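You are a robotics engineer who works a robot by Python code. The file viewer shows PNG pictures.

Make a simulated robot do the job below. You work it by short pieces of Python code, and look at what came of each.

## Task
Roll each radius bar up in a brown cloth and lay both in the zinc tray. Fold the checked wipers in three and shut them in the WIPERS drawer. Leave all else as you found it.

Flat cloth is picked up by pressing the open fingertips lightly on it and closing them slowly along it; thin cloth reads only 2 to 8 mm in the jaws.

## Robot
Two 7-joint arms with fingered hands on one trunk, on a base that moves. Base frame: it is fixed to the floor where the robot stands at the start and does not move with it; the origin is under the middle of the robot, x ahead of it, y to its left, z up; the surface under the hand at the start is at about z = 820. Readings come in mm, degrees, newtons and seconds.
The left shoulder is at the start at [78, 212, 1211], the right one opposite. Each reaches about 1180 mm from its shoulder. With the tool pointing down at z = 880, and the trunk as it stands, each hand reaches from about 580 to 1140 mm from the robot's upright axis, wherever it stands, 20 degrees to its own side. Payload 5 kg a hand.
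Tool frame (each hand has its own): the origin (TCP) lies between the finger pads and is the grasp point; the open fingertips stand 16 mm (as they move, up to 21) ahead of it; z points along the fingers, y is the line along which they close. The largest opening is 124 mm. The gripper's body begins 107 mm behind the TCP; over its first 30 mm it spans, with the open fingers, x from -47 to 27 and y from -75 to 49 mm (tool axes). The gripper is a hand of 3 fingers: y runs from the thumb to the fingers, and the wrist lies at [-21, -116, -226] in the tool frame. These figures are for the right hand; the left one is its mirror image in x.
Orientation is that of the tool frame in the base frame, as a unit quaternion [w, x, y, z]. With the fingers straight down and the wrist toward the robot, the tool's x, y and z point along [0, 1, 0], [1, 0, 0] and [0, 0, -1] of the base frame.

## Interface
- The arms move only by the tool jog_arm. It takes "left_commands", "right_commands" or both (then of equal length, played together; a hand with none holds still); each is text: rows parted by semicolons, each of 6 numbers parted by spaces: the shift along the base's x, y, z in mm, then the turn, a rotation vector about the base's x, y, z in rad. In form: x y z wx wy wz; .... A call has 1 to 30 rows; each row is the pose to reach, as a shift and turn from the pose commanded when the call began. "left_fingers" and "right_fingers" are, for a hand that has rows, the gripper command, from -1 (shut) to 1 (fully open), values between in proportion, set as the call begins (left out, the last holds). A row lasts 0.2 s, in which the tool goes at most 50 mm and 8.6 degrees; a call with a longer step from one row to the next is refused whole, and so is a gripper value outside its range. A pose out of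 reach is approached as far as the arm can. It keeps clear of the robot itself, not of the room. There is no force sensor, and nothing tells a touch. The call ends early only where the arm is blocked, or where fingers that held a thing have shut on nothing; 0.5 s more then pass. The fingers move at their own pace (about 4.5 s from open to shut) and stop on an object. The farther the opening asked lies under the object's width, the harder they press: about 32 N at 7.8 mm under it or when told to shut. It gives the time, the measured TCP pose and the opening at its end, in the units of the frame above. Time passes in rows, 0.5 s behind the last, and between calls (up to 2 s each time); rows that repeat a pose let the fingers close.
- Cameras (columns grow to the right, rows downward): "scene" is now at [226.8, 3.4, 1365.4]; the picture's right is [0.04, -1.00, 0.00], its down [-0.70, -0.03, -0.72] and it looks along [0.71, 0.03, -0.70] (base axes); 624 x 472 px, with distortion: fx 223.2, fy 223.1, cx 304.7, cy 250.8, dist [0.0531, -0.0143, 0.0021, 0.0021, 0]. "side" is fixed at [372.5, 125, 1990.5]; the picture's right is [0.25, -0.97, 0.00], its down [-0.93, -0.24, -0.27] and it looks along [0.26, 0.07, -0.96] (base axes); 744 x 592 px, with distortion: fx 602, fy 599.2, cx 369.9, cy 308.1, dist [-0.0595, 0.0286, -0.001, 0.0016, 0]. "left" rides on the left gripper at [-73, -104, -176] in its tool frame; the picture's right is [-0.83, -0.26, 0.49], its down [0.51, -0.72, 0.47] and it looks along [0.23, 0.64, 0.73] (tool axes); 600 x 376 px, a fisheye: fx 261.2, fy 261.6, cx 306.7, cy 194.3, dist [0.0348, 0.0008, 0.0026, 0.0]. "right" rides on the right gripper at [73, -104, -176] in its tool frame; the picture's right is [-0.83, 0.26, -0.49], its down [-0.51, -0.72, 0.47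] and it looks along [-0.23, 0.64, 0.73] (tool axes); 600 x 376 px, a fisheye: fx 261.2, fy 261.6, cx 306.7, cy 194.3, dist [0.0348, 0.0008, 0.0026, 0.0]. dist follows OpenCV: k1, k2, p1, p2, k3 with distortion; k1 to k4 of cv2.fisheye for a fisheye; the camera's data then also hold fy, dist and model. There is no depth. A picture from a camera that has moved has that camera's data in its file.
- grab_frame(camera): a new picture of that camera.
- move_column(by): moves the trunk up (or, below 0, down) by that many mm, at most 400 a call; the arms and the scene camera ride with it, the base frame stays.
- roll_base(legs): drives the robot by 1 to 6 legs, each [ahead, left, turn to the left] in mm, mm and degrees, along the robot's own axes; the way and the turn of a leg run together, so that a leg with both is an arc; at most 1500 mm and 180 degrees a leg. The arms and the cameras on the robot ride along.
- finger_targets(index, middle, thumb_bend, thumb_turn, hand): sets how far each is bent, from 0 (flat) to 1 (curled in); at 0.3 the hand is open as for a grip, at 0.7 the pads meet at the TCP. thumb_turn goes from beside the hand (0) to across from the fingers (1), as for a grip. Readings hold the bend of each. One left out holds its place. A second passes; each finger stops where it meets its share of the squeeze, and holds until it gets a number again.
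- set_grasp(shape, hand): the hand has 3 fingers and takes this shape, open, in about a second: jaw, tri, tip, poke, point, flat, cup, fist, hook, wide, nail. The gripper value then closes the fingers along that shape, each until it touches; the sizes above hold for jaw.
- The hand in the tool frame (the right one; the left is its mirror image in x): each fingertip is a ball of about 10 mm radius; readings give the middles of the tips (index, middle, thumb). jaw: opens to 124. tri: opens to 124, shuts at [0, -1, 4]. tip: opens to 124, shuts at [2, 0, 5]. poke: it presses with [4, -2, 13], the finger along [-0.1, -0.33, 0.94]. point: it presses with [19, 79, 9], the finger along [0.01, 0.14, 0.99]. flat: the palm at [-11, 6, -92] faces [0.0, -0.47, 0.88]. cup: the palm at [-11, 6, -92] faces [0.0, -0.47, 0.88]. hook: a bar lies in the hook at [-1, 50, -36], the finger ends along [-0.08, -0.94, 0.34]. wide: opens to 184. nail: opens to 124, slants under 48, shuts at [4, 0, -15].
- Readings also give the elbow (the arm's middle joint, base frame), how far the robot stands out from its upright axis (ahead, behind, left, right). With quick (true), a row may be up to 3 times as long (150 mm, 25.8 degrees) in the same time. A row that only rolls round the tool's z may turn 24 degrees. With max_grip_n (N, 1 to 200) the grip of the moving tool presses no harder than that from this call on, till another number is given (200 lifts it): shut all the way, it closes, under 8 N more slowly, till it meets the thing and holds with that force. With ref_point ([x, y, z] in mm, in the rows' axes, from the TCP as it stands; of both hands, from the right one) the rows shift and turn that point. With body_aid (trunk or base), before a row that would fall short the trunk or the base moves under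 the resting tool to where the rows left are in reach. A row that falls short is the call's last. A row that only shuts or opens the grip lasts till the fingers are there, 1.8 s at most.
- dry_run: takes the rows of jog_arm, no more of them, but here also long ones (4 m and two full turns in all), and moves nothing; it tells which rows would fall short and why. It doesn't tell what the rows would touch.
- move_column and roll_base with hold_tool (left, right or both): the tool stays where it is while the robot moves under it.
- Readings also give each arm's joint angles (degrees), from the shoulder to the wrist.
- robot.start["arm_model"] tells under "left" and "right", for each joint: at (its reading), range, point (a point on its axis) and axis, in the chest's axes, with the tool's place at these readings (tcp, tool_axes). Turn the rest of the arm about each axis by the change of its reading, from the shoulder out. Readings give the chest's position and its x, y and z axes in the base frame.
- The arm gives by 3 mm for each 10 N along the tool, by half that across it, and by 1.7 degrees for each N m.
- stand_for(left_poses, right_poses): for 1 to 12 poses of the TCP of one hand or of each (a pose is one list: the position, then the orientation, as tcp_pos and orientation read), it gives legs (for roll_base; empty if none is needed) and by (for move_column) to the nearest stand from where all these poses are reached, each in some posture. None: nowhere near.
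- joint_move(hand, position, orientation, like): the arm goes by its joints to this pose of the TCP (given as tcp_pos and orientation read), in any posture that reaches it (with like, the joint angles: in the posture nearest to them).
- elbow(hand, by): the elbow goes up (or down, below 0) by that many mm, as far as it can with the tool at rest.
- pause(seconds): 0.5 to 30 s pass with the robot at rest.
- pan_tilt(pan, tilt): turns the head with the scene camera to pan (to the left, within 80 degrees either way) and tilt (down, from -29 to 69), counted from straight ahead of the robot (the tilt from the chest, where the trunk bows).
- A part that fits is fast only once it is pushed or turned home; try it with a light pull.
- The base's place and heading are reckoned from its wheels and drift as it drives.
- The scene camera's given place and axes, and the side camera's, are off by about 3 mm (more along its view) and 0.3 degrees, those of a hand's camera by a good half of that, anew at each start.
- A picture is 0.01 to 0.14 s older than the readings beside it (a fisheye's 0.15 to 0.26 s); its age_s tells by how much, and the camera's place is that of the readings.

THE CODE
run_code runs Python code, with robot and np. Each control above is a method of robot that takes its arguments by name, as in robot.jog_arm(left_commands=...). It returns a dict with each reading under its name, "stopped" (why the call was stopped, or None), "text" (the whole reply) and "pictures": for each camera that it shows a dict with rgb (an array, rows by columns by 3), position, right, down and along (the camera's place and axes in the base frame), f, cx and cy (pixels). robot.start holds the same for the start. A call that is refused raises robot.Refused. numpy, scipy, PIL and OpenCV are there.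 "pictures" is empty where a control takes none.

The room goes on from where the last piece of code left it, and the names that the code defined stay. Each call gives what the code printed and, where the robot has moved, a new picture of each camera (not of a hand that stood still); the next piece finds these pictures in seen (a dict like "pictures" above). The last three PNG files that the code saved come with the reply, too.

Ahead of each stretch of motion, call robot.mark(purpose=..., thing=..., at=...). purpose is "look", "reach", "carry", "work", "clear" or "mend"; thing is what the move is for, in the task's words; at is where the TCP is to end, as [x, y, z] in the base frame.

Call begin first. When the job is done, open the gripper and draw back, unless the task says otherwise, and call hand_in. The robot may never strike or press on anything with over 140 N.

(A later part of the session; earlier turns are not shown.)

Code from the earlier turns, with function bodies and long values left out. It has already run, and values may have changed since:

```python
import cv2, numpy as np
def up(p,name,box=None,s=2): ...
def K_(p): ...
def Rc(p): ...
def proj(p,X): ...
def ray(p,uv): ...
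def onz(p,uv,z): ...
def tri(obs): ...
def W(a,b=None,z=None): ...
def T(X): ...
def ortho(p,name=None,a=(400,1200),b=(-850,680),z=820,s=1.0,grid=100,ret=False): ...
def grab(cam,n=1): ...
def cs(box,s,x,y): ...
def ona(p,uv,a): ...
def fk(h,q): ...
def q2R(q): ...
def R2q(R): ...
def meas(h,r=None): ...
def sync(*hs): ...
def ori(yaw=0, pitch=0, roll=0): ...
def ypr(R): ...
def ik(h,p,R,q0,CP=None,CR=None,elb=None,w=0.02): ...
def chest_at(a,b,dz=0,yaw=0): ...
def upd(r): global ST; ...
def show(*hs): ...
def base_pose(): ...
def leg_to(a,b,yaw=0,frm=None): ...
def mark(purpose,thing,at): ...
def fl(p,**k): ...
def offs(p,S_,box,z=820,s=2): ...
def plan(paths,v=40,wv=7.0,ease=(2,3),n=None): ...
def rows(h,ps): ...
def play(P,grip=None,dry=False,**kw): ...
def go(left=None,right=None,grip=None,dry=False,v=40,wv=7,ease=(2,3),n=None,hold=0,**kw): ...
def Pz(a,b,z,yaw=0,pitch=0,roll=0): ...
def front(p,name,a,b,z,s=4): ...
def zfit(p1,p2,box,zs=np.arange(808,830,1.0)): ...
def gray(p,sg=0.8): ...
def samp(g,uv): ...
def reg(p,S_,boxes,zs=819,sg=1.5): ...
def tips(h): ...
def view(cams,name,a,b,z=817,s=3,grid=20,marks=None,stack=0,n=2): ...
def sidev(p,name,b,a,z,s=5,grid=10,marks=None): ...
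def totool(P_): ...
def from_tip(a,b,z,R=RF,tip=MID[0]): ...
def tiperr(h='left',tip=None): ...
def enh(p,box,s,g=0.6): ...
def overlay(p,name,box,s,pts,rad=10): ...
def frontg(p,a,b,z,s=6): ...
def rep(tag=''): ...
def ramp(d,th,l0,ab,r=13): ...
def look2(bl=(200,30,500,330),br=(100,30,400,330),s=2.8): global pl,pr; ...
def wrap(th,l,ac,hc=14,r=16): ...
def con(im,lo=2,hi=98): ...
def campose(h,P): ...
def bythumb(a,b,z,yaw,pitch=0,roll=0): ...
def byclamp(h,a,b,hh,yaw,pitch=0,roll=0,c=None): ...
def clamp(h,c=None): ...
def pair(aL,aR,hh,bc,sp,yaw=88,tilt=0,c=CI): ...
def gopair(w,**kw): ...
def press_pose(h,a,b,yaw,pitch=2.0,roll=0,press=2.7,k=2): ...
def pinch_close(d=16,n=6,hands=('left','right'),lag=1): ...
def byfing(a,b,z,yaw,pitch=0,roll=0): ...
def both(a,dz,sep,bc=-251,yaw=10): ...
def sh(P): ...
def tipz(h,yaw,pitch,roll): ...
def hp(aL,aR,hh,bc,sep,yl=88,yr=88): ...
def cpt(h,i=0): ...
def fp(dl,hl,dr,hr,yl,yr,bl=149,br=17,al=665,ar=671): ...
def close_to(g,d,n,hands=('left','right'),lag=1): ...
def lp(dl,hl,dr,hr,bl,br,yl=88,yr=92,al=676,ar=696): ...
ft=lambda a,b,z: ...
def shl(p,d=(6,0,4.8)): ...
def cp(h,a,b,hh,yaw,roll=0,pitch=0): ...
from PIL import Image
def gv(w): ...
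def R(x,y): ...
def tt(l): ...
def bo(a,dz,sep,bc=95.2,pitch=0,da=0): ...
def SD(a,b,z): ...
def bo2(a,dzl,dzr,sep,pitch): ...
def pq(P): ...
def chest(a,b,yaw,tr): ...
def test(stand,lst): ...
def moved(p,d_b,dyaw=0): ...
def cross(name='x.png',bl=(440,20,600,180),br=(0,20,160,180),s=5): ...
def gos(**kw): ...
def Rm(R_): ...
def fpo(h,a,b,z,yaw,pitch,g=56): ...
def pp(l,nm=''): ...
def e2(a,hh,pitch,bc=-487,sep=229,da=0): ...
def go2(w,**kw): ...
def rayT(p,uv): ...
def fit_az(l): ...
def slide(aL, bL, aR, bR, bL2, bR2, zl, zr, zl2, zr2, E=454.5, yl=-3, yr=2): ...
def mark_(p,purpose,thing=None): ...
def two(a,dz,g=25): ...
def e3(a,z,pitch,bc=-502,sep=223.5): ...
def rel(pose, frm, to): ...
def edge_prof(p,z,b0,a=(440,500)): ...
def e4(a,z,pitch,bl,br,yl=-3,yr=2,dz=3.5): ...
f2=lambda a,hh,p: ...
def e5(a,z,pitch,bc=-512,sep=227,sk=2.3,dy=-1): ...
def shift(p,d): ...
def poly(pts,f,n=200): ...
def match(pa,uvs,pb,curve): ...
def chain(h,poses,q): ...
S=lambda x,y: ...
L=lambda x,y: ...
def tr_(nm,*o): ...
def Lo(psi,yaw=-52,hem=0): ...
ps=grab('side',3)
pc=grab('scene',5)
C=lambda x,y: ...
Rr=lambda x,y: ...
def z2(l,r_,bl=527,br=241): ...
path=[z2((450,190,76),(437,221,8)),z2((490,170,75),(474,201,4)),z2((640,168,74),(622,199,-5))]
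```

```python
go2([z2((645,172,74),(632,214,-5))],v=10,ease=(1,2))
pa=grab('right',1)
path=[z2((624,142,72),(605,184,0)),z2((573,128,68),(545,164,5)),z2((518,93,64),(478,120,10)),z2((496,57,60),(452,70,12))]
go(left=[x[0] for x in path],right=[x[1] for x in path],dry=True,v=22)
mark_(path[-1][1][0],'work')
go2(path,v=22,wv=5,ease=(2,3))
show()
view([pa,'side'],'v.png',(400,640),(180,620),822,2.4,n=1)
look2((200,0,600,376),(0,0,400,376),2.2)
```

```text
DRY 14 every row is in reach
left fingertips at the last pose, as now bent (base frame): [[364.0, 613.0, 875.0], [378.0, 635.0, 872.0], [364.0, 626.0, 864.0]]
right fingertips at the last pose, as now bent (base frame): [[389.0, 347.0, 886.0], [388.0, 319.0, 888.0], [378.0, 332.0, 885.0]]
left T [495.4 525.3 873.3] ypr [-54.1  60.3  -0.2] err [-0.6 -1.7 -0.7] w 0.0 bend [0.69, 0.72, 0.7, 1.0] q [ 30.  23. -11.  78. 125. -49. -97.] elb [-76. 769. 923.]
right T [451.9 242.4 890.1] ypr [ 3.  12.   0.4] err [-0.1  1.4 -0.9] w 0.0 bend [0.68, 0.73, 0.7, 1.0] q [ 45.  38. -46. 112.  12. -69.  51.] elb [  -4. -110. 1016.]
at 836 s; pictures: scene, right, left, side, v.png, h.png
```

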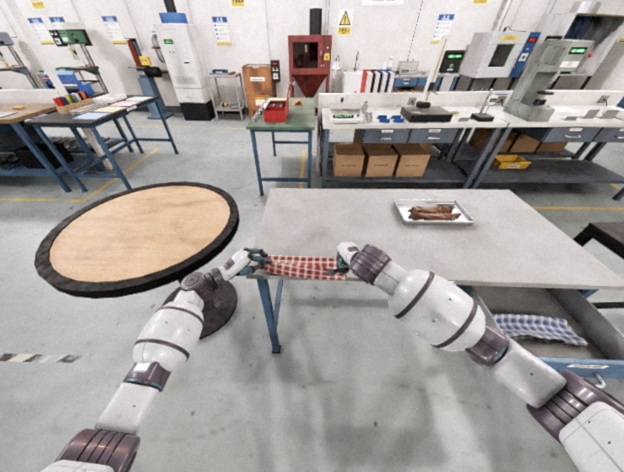

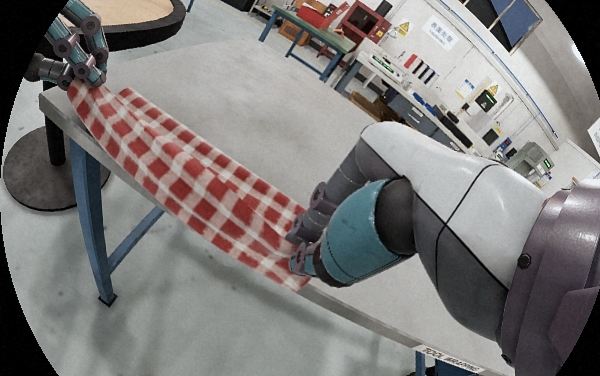

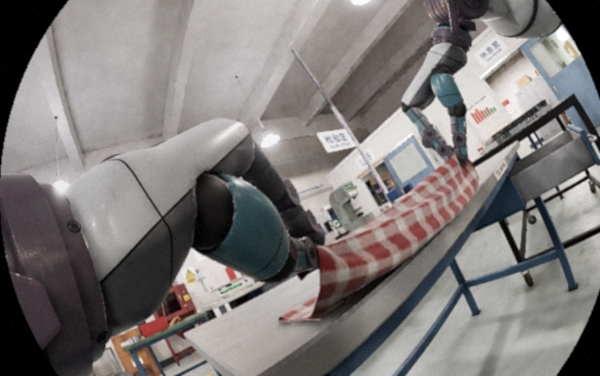

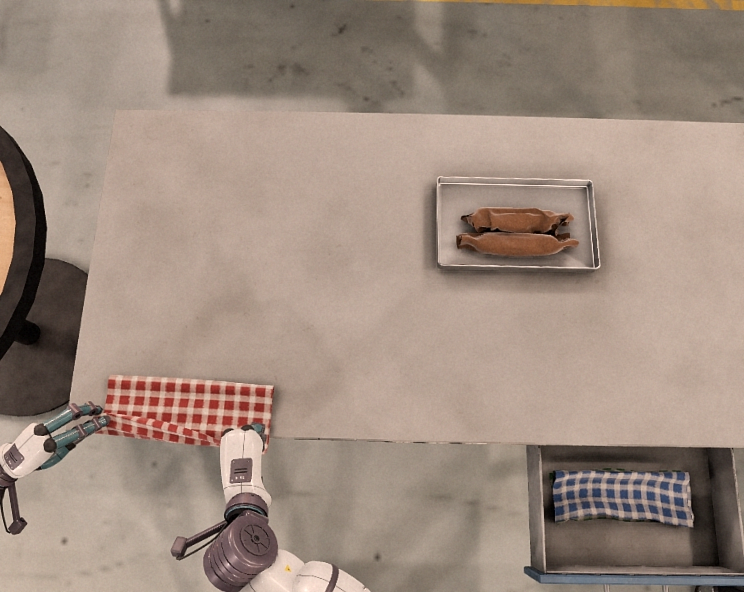

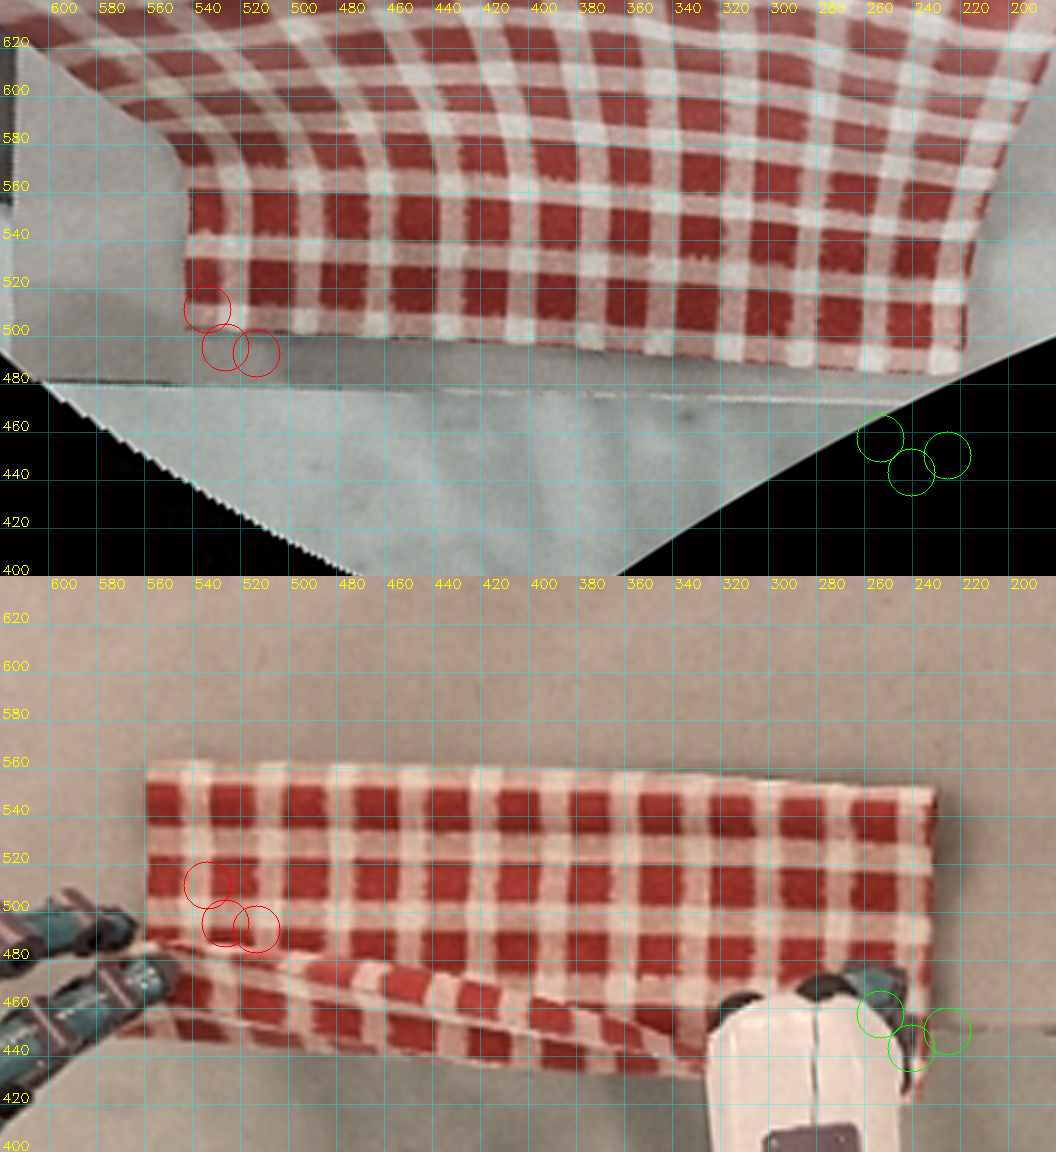

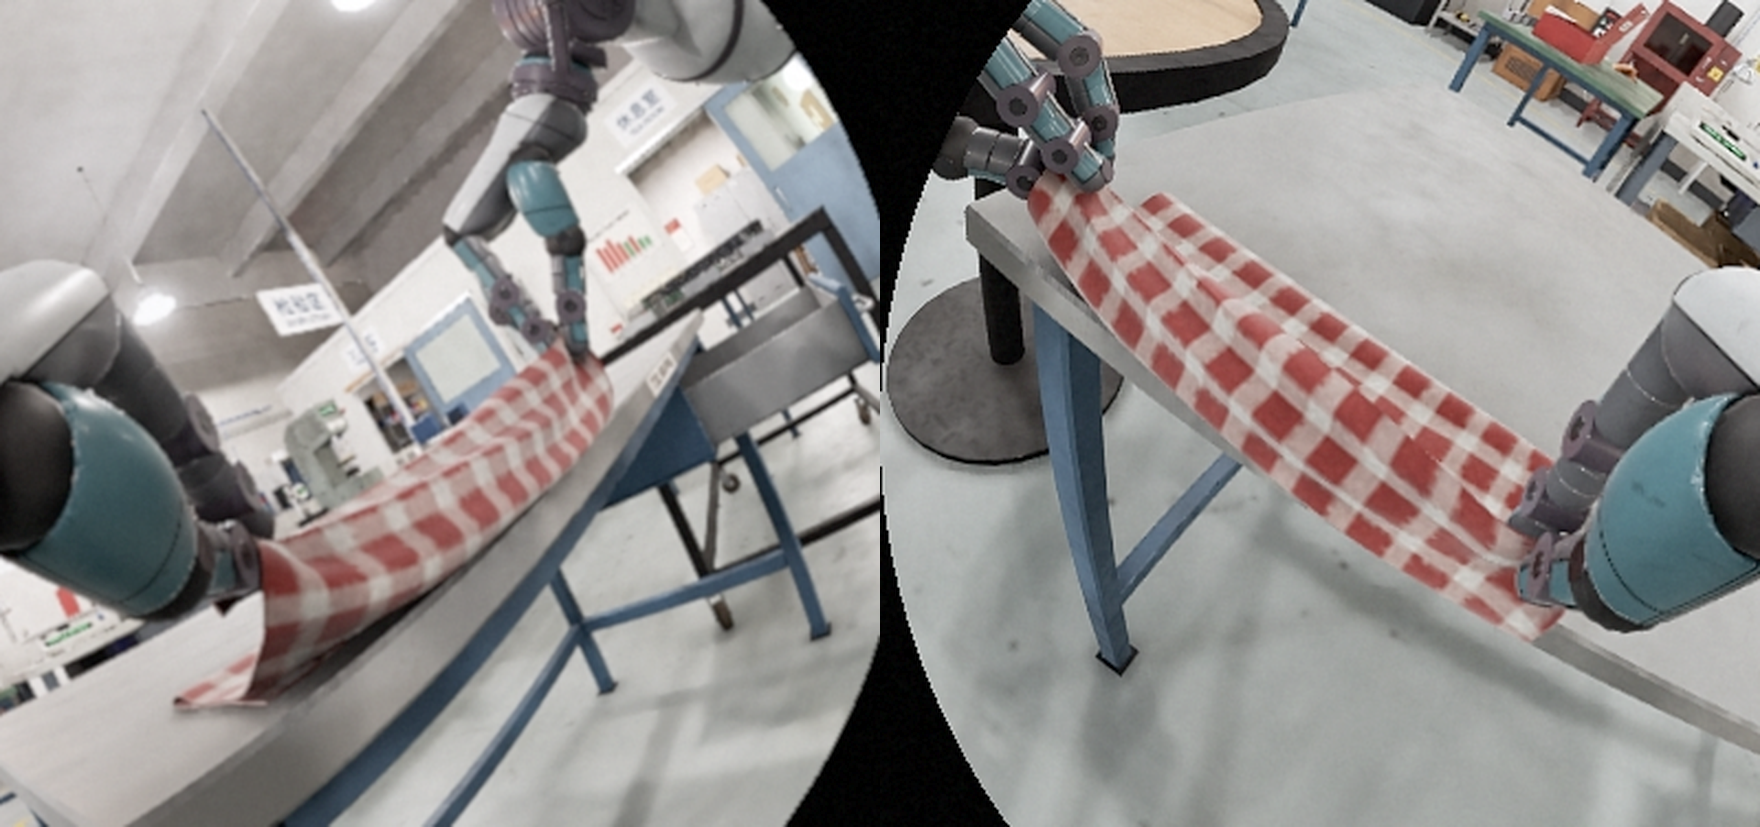

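```python
path=[z2((506,58,58),(478,82,4)),z2((520,55,55),(505,82,-5)),z2((536,48,51),(540,60,-15)),z2((545,42,48),(554,40,-22))]
go(left=[x[0] for x in path],right=[x[1] for x in path],dry=True,v=16)
mark_(path[-1][1][0],'work')
go2(path,v=16,wv=5,ease=(2,3))
show()
view(['side'],'v.png',(420,640),(180,620),824,2.6,n=2)
look2((200,0,600,376),(0,0,400,376),2.2)
```

```text
DRY 11 every row is in reach
left fingertips at the last pose, as now bent (base frame): [[412.0, 624.0, 859.0], [426.0, 647.0, 856.0], [410.0, 638.0, 850.0]]
right fingertips at the last pose, as now bent (base frame): [[485.0, 369.0, 854.0], [487.0, 341.0, 860.0], [475.0, 355.0, 861.0]]
left T [545.3 526.2 859.2] ypr [-54.2  48.3  -0.2] err [ 0.3 -0.8  0.2] w 0.0 bend [0.68, 0.72, 0.7, 1.0] q [ 38.  27. -21.  74. 116. -44. -86.] elb [-19. 795. 960.]
right T [553.7 241.1 860.3] ypr [  2.8 -22.    0.1] err [-0.3  0.1 -0.7] w 0.0 bend [0.68, 0.73, 0.7, 1.0] q [ 66.  23. -48.  72.  41. -85.  29.] elb [ 144.    7. 1076.]
at 839 s; pictures: scene, right, left, side, v.png, h.png
```

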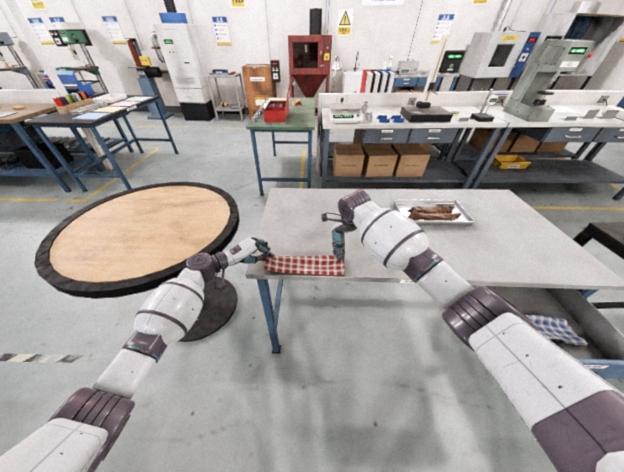

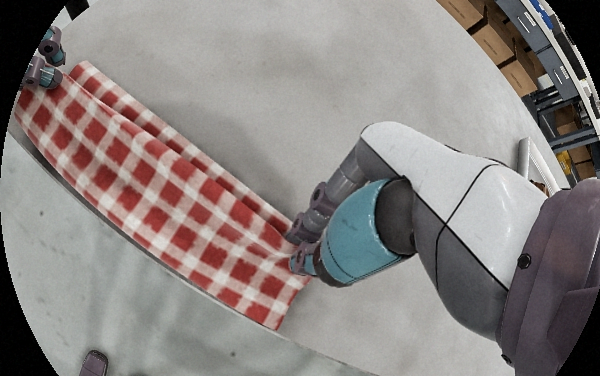

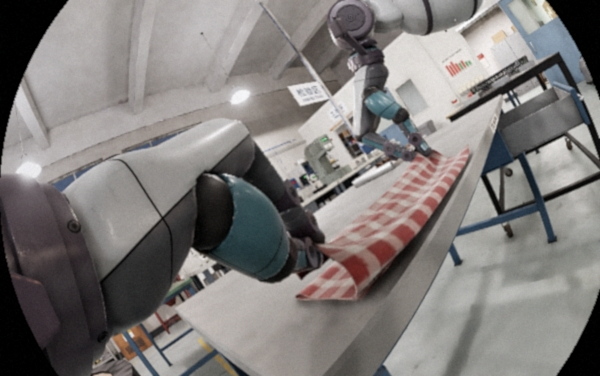

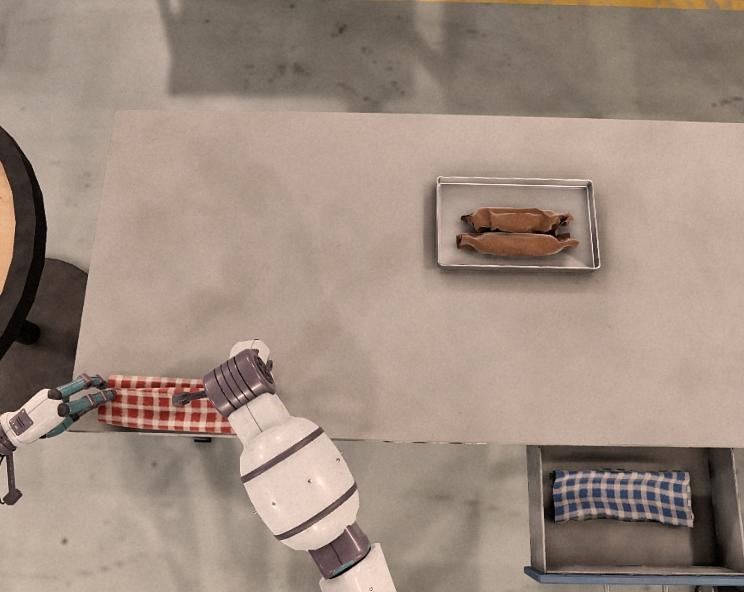

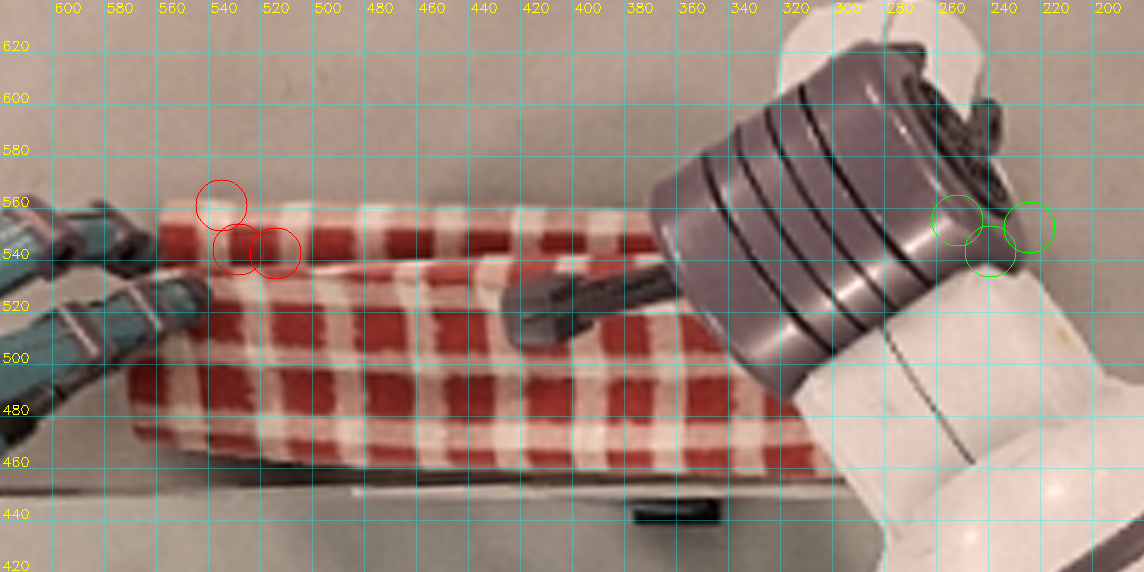

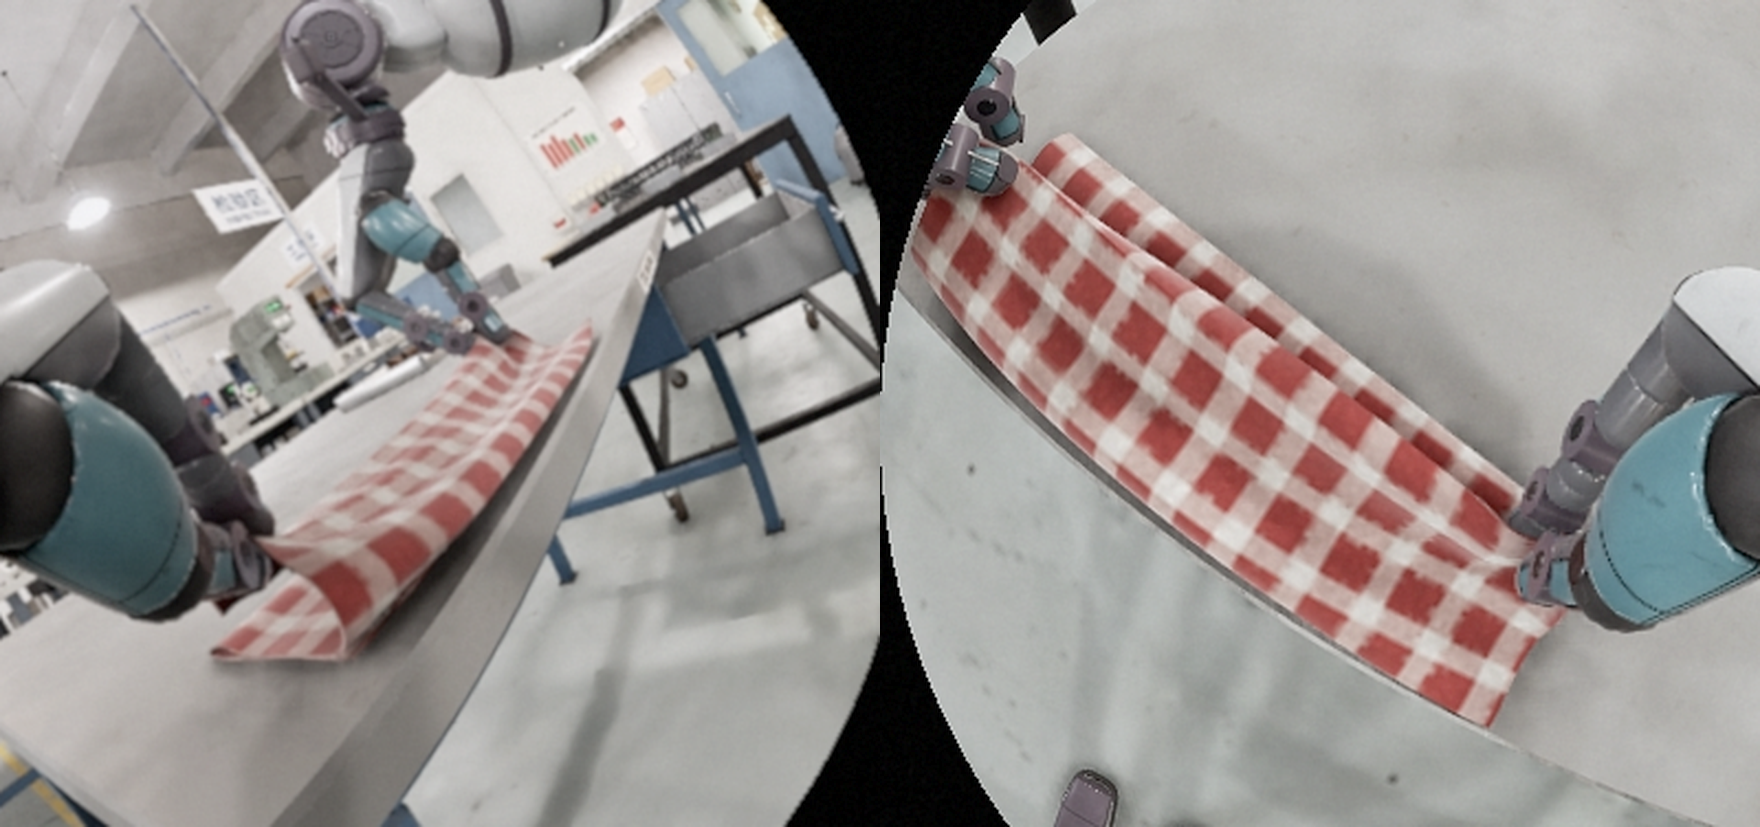

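```python
go2([z2((556,46,52),(564,42,-22))],v=8,ease=(1,1))
mark_(W(540,600,890),'clear')
go2([z2((557,50,50),(567,44,-22))],grip={'left':34,'right':34},n=5,ease=(1,1))
gos(left=[(W(548,562,870),ori(-52,48,0)),(W(530,585,905),ori(-40,38,0))],right=[Pz(596,239,872,3,-20),Pz(606,240,915,3,-10)],v=16,ease=(1,2))
show()
view(['side','right','scene'],'v.png',(420,640),(180,620),824,2.6,n=2)
look2((200,0,600,376),(0,0,400,376),2.2)
```

```text
left T [529.5 584.6 904.9] ypr [-39.8  38.1   0.2] err [-0.5 -0.4 -0.1] w 34.6 bend [0.59, 0.59, 0.58, 1.0] q [ 40.  44. -34.  92.  93. -21. -45.] elb [ -47.  909. 1032.]
right T [605.5 240.1 915.2] ypr [  2.9 -10.1  -0.1] err [-0.5  0.1  0.2] w 36.2 bend [0.59, 0.59, 0.58, 1.0] q [ 68.  24. -47.  74.  36. -78.  30.] elb [ 152.   -2. 1092.]
at 845 s; pictures: scene, right, left, side, v.png, h.png
```

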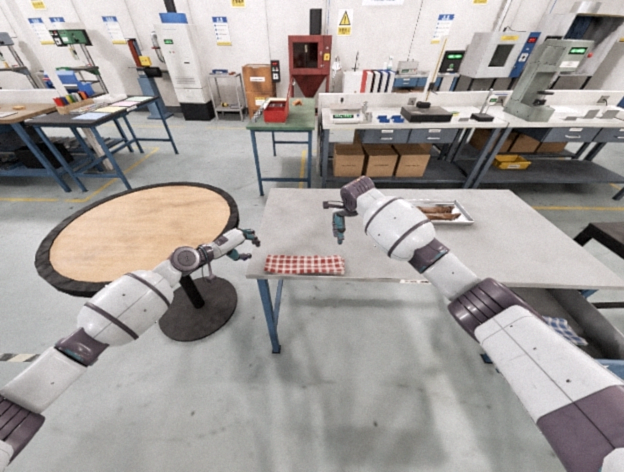

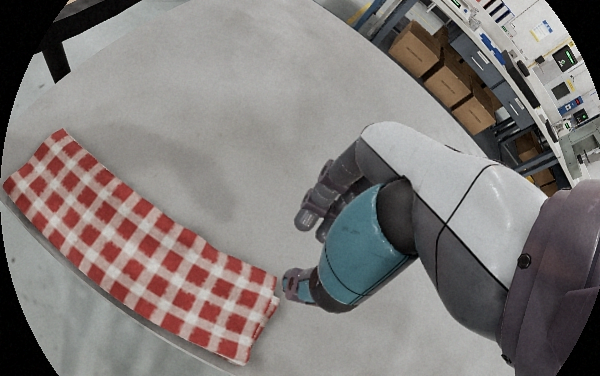

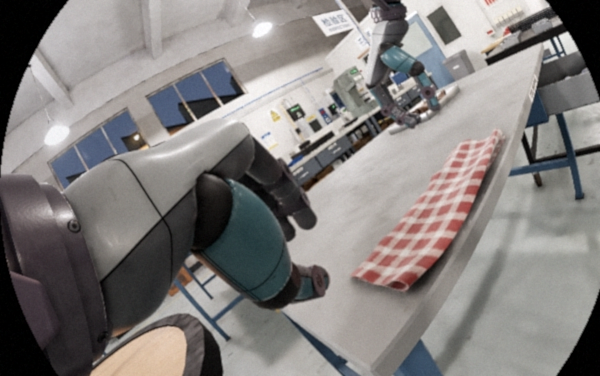

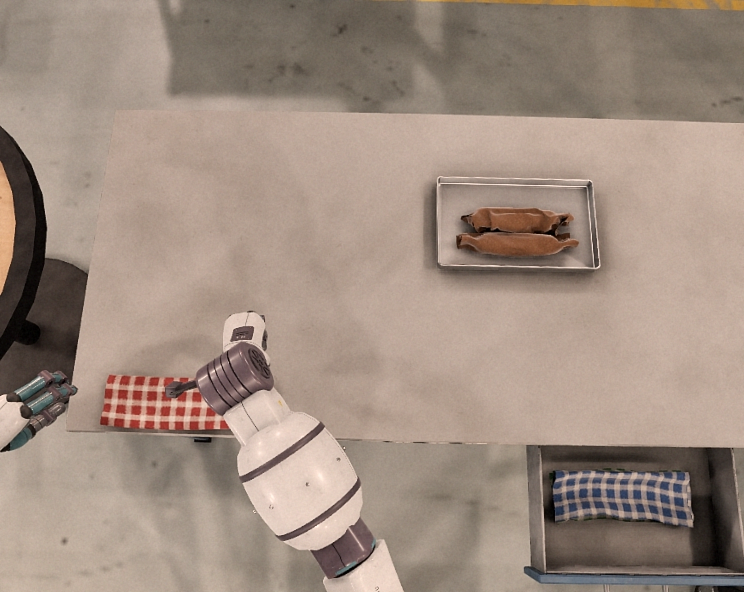

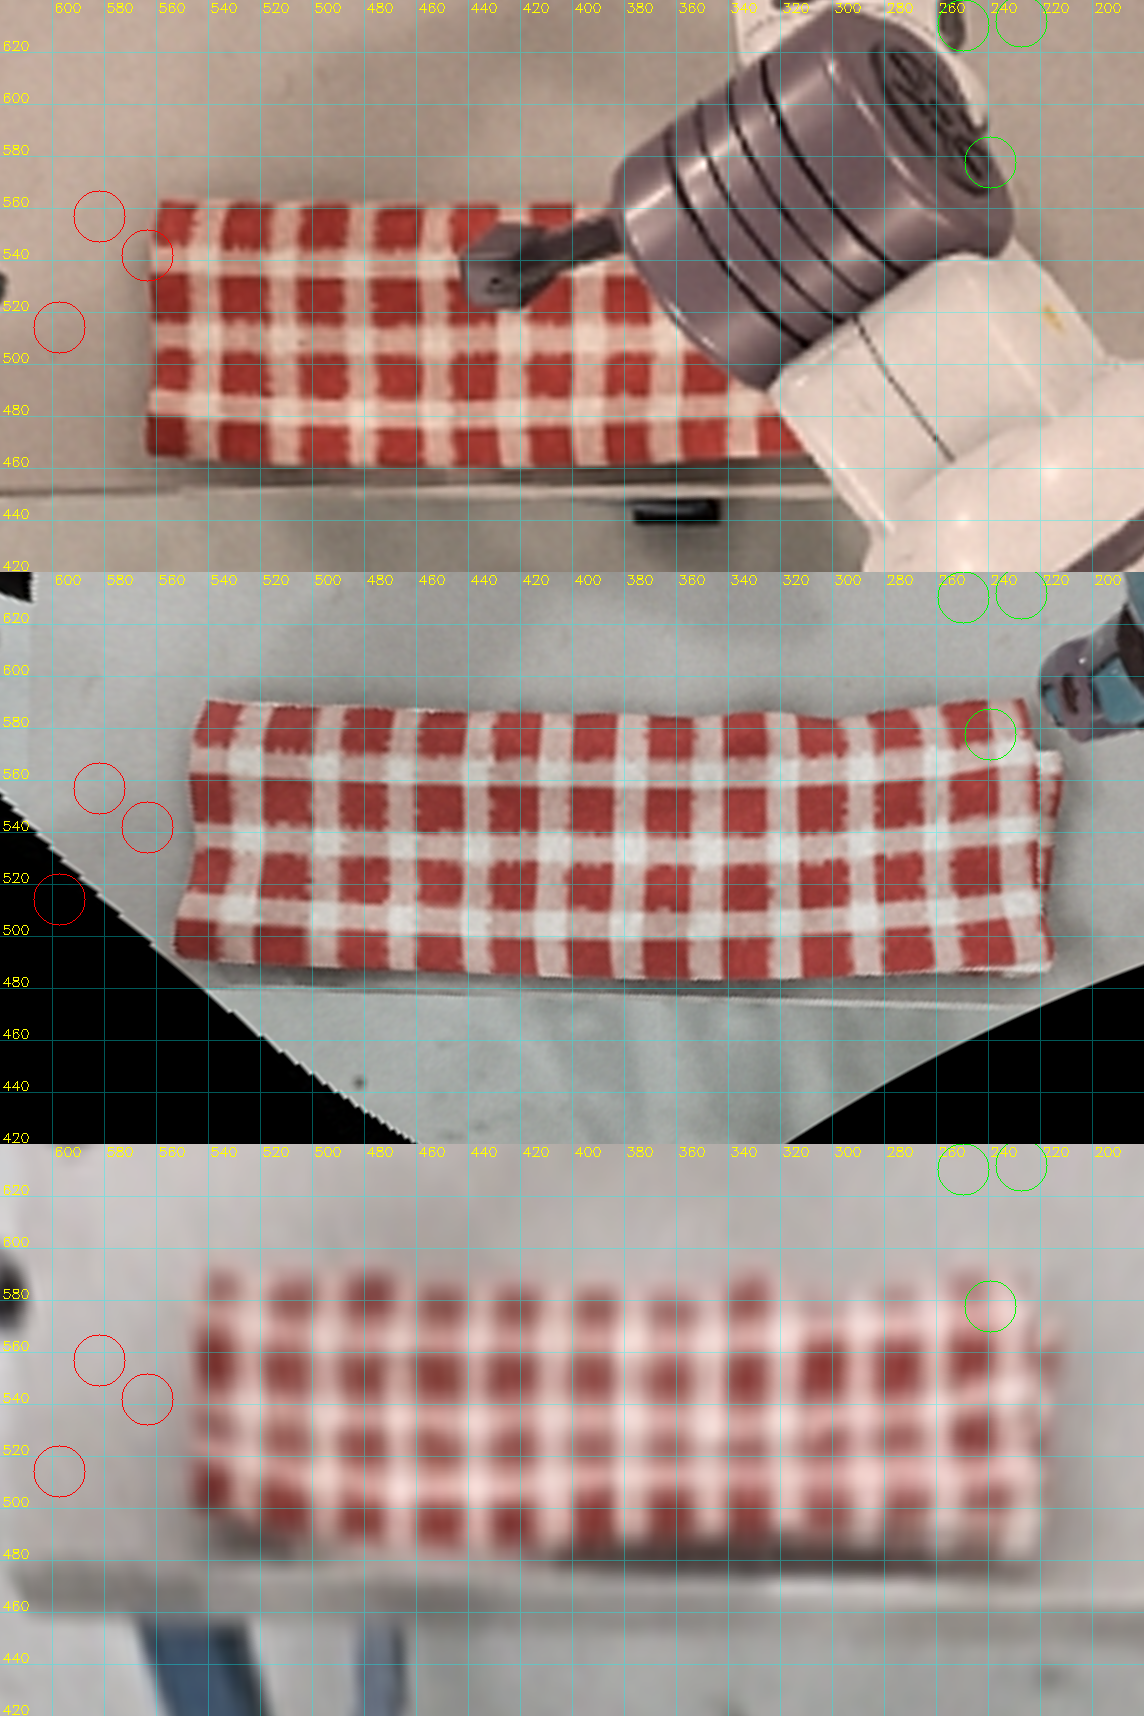

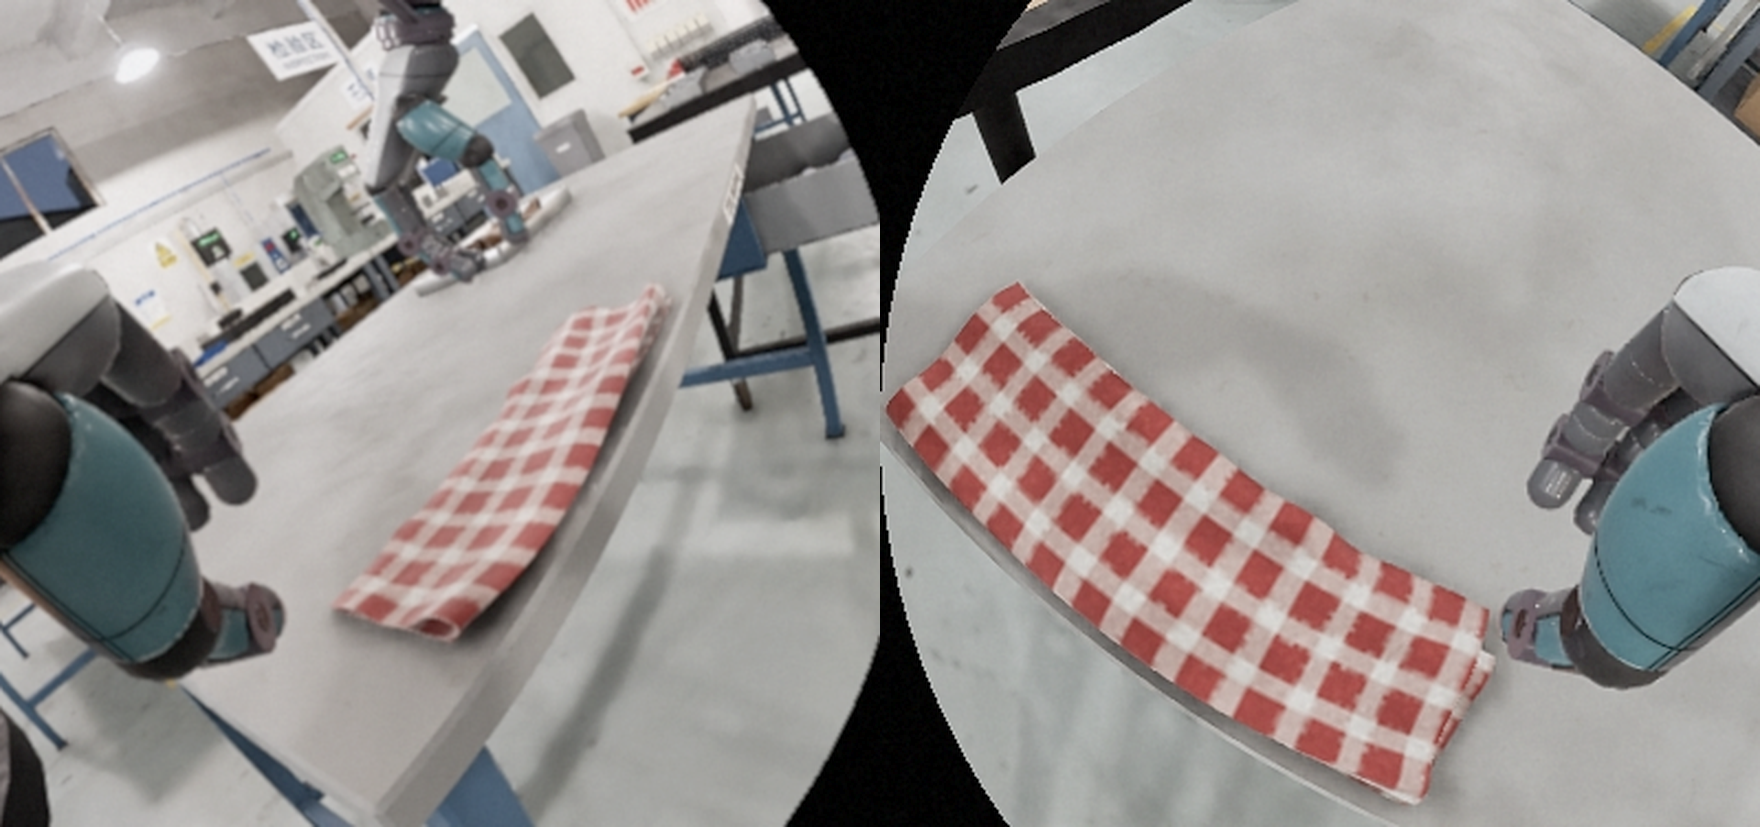

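```python
mark_(fpo('left',548,508,824.6,-3,-3)[0],'reach')
gos(left=[Pz(520,545,900,-20,15),fpo('left',548,508,858,-3,-3)],right=[Pz(550,252,905,2,-6),fpo('right',534,260,862,2,-3)],grip={'left':56,'right':56},v=22,wv=6.5,ease=(2,2))
show()
pl=grab('left',3);pr=grab('right',3)
im1,_=ortho(pl,a=(440,620),b=(190,580),z=817.5,s=3,grid=20,ret=True);im2,_=ortho(pr,a=(440,620),b=(190,580),z=822.3,s=3,grid=20,ret=True)
Image.fromarray(np.vstack([im1,im2])).save('v.png')
```

```text
left T [510.5 506.5 864.3] ypr [-3.  -3.2  0.1] err [-0.3  0.6 -0.2] w 54.4 bend [0.52, 0.52, 0.53, 1.0] q [ 48.  24. -35.  94.  21. -79.  31.] elb [ 47. 763. 986.]
right T [496.3 262.9 868.3] ypr [ 2.  -3.2 -0.2] err [-0.6  0.2 -0.2] w 54.7 bend [0.52, 0.52, 0.55, 1.0] q [ 55.  31. -49.  97.  26. -77.  44.] elb [  70.  -56. 1033.]
at 848 s; pictures: scene, right, left, side, v.png
```

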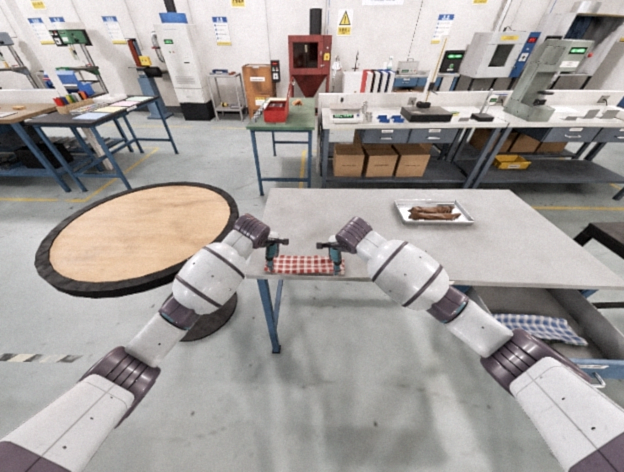

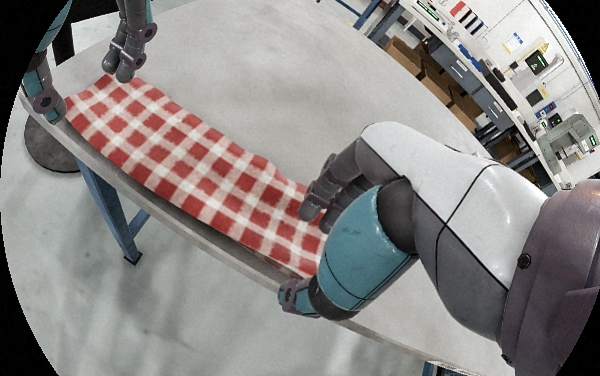

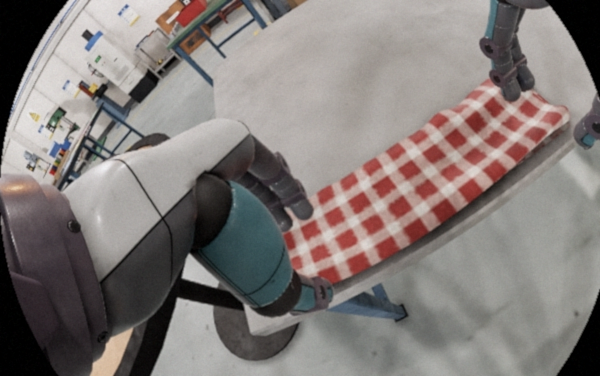

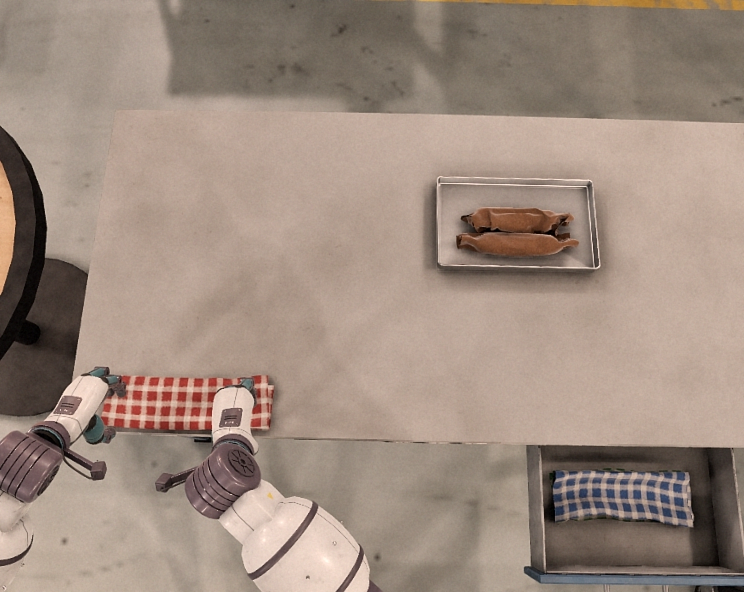

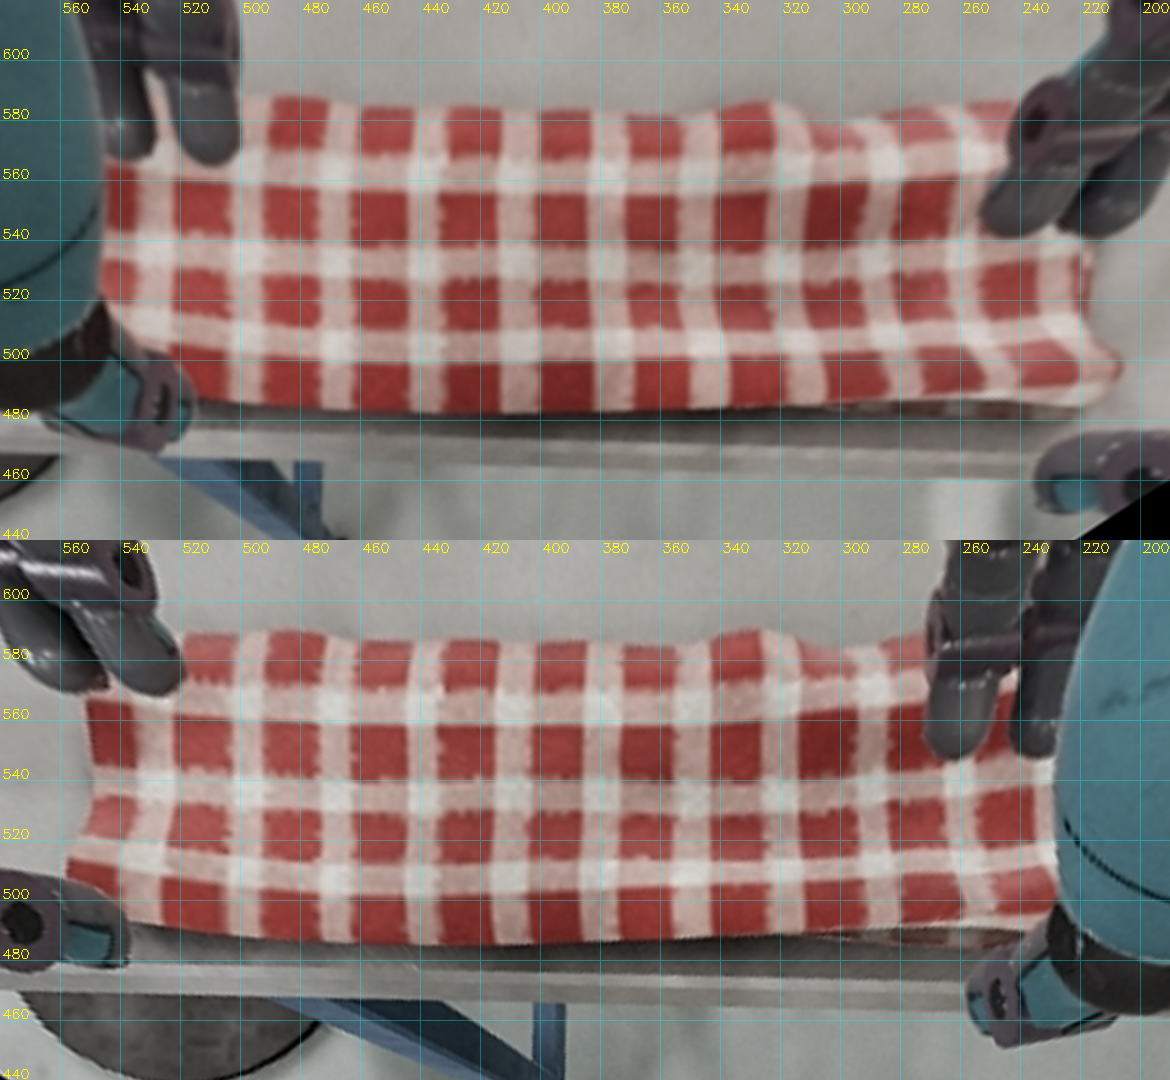

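```python
slide(546,508,535,260,508,260,824.6,830,824.6,828,E=475)
look2((200,0,600,376),(0,0,400,376),2.2); cross()
view(['side'],'v.png',(380,560),(200,600),822,3,n=2)
```

```text
left T [508.6 505.7 833.7] ypr [-3.1 -2.8  0.1] err [-0.3 -0.3  2.6] w 54.7 bend [0.52, 0.52, 0.53, 1.0] q [ 46.  23. -36.  92.  19. -76.  31.] elb [ 36. 760. 977.]
right T [497.4 262.3 839.5] ypr [ 2.  -2.8 -0.1] err [-0.5 -0.4  3. ] w 55.0 bend [0.52, 0.52, 0.54, 1.0] q [ 53.  30. -49.  95.  24. -74.  44.] elb [  63.  -52. 1023.]
left T [471.6 505.1 813.7] ypr [-2.9 47.8  0.2] err [0.5 0.1 1.9] w 24.3 bend [0.65, 0.63, 0.65, 1.0] q [ 15.  15. -20. 100. -49. -22.  62.] elb [-186.  697.  877.]
right T [471.  263.5 816.5] ypr [ 2.1 47.9  0.1] err [-0.2  0.1  1.3] w 30.4 bend [0.59, 0.61, 0.61, 1.0] q [ 26.  29. -42. 100. -55. -39.  86.] elb [-116.  -44.  924.]
[array([486.8, 494.9, 825.5]), array([489.1, 520.1, 827.9]), array([465.4, 504.7, 804.3])]
[array([492.5, 273.8, 833.1]), array([490.9, 248.4, 830.2]), array([458.4, 262.8, 796.9])]
at 854 s; pictures: scene, right, left, side, h.png, x.png, v.png
```

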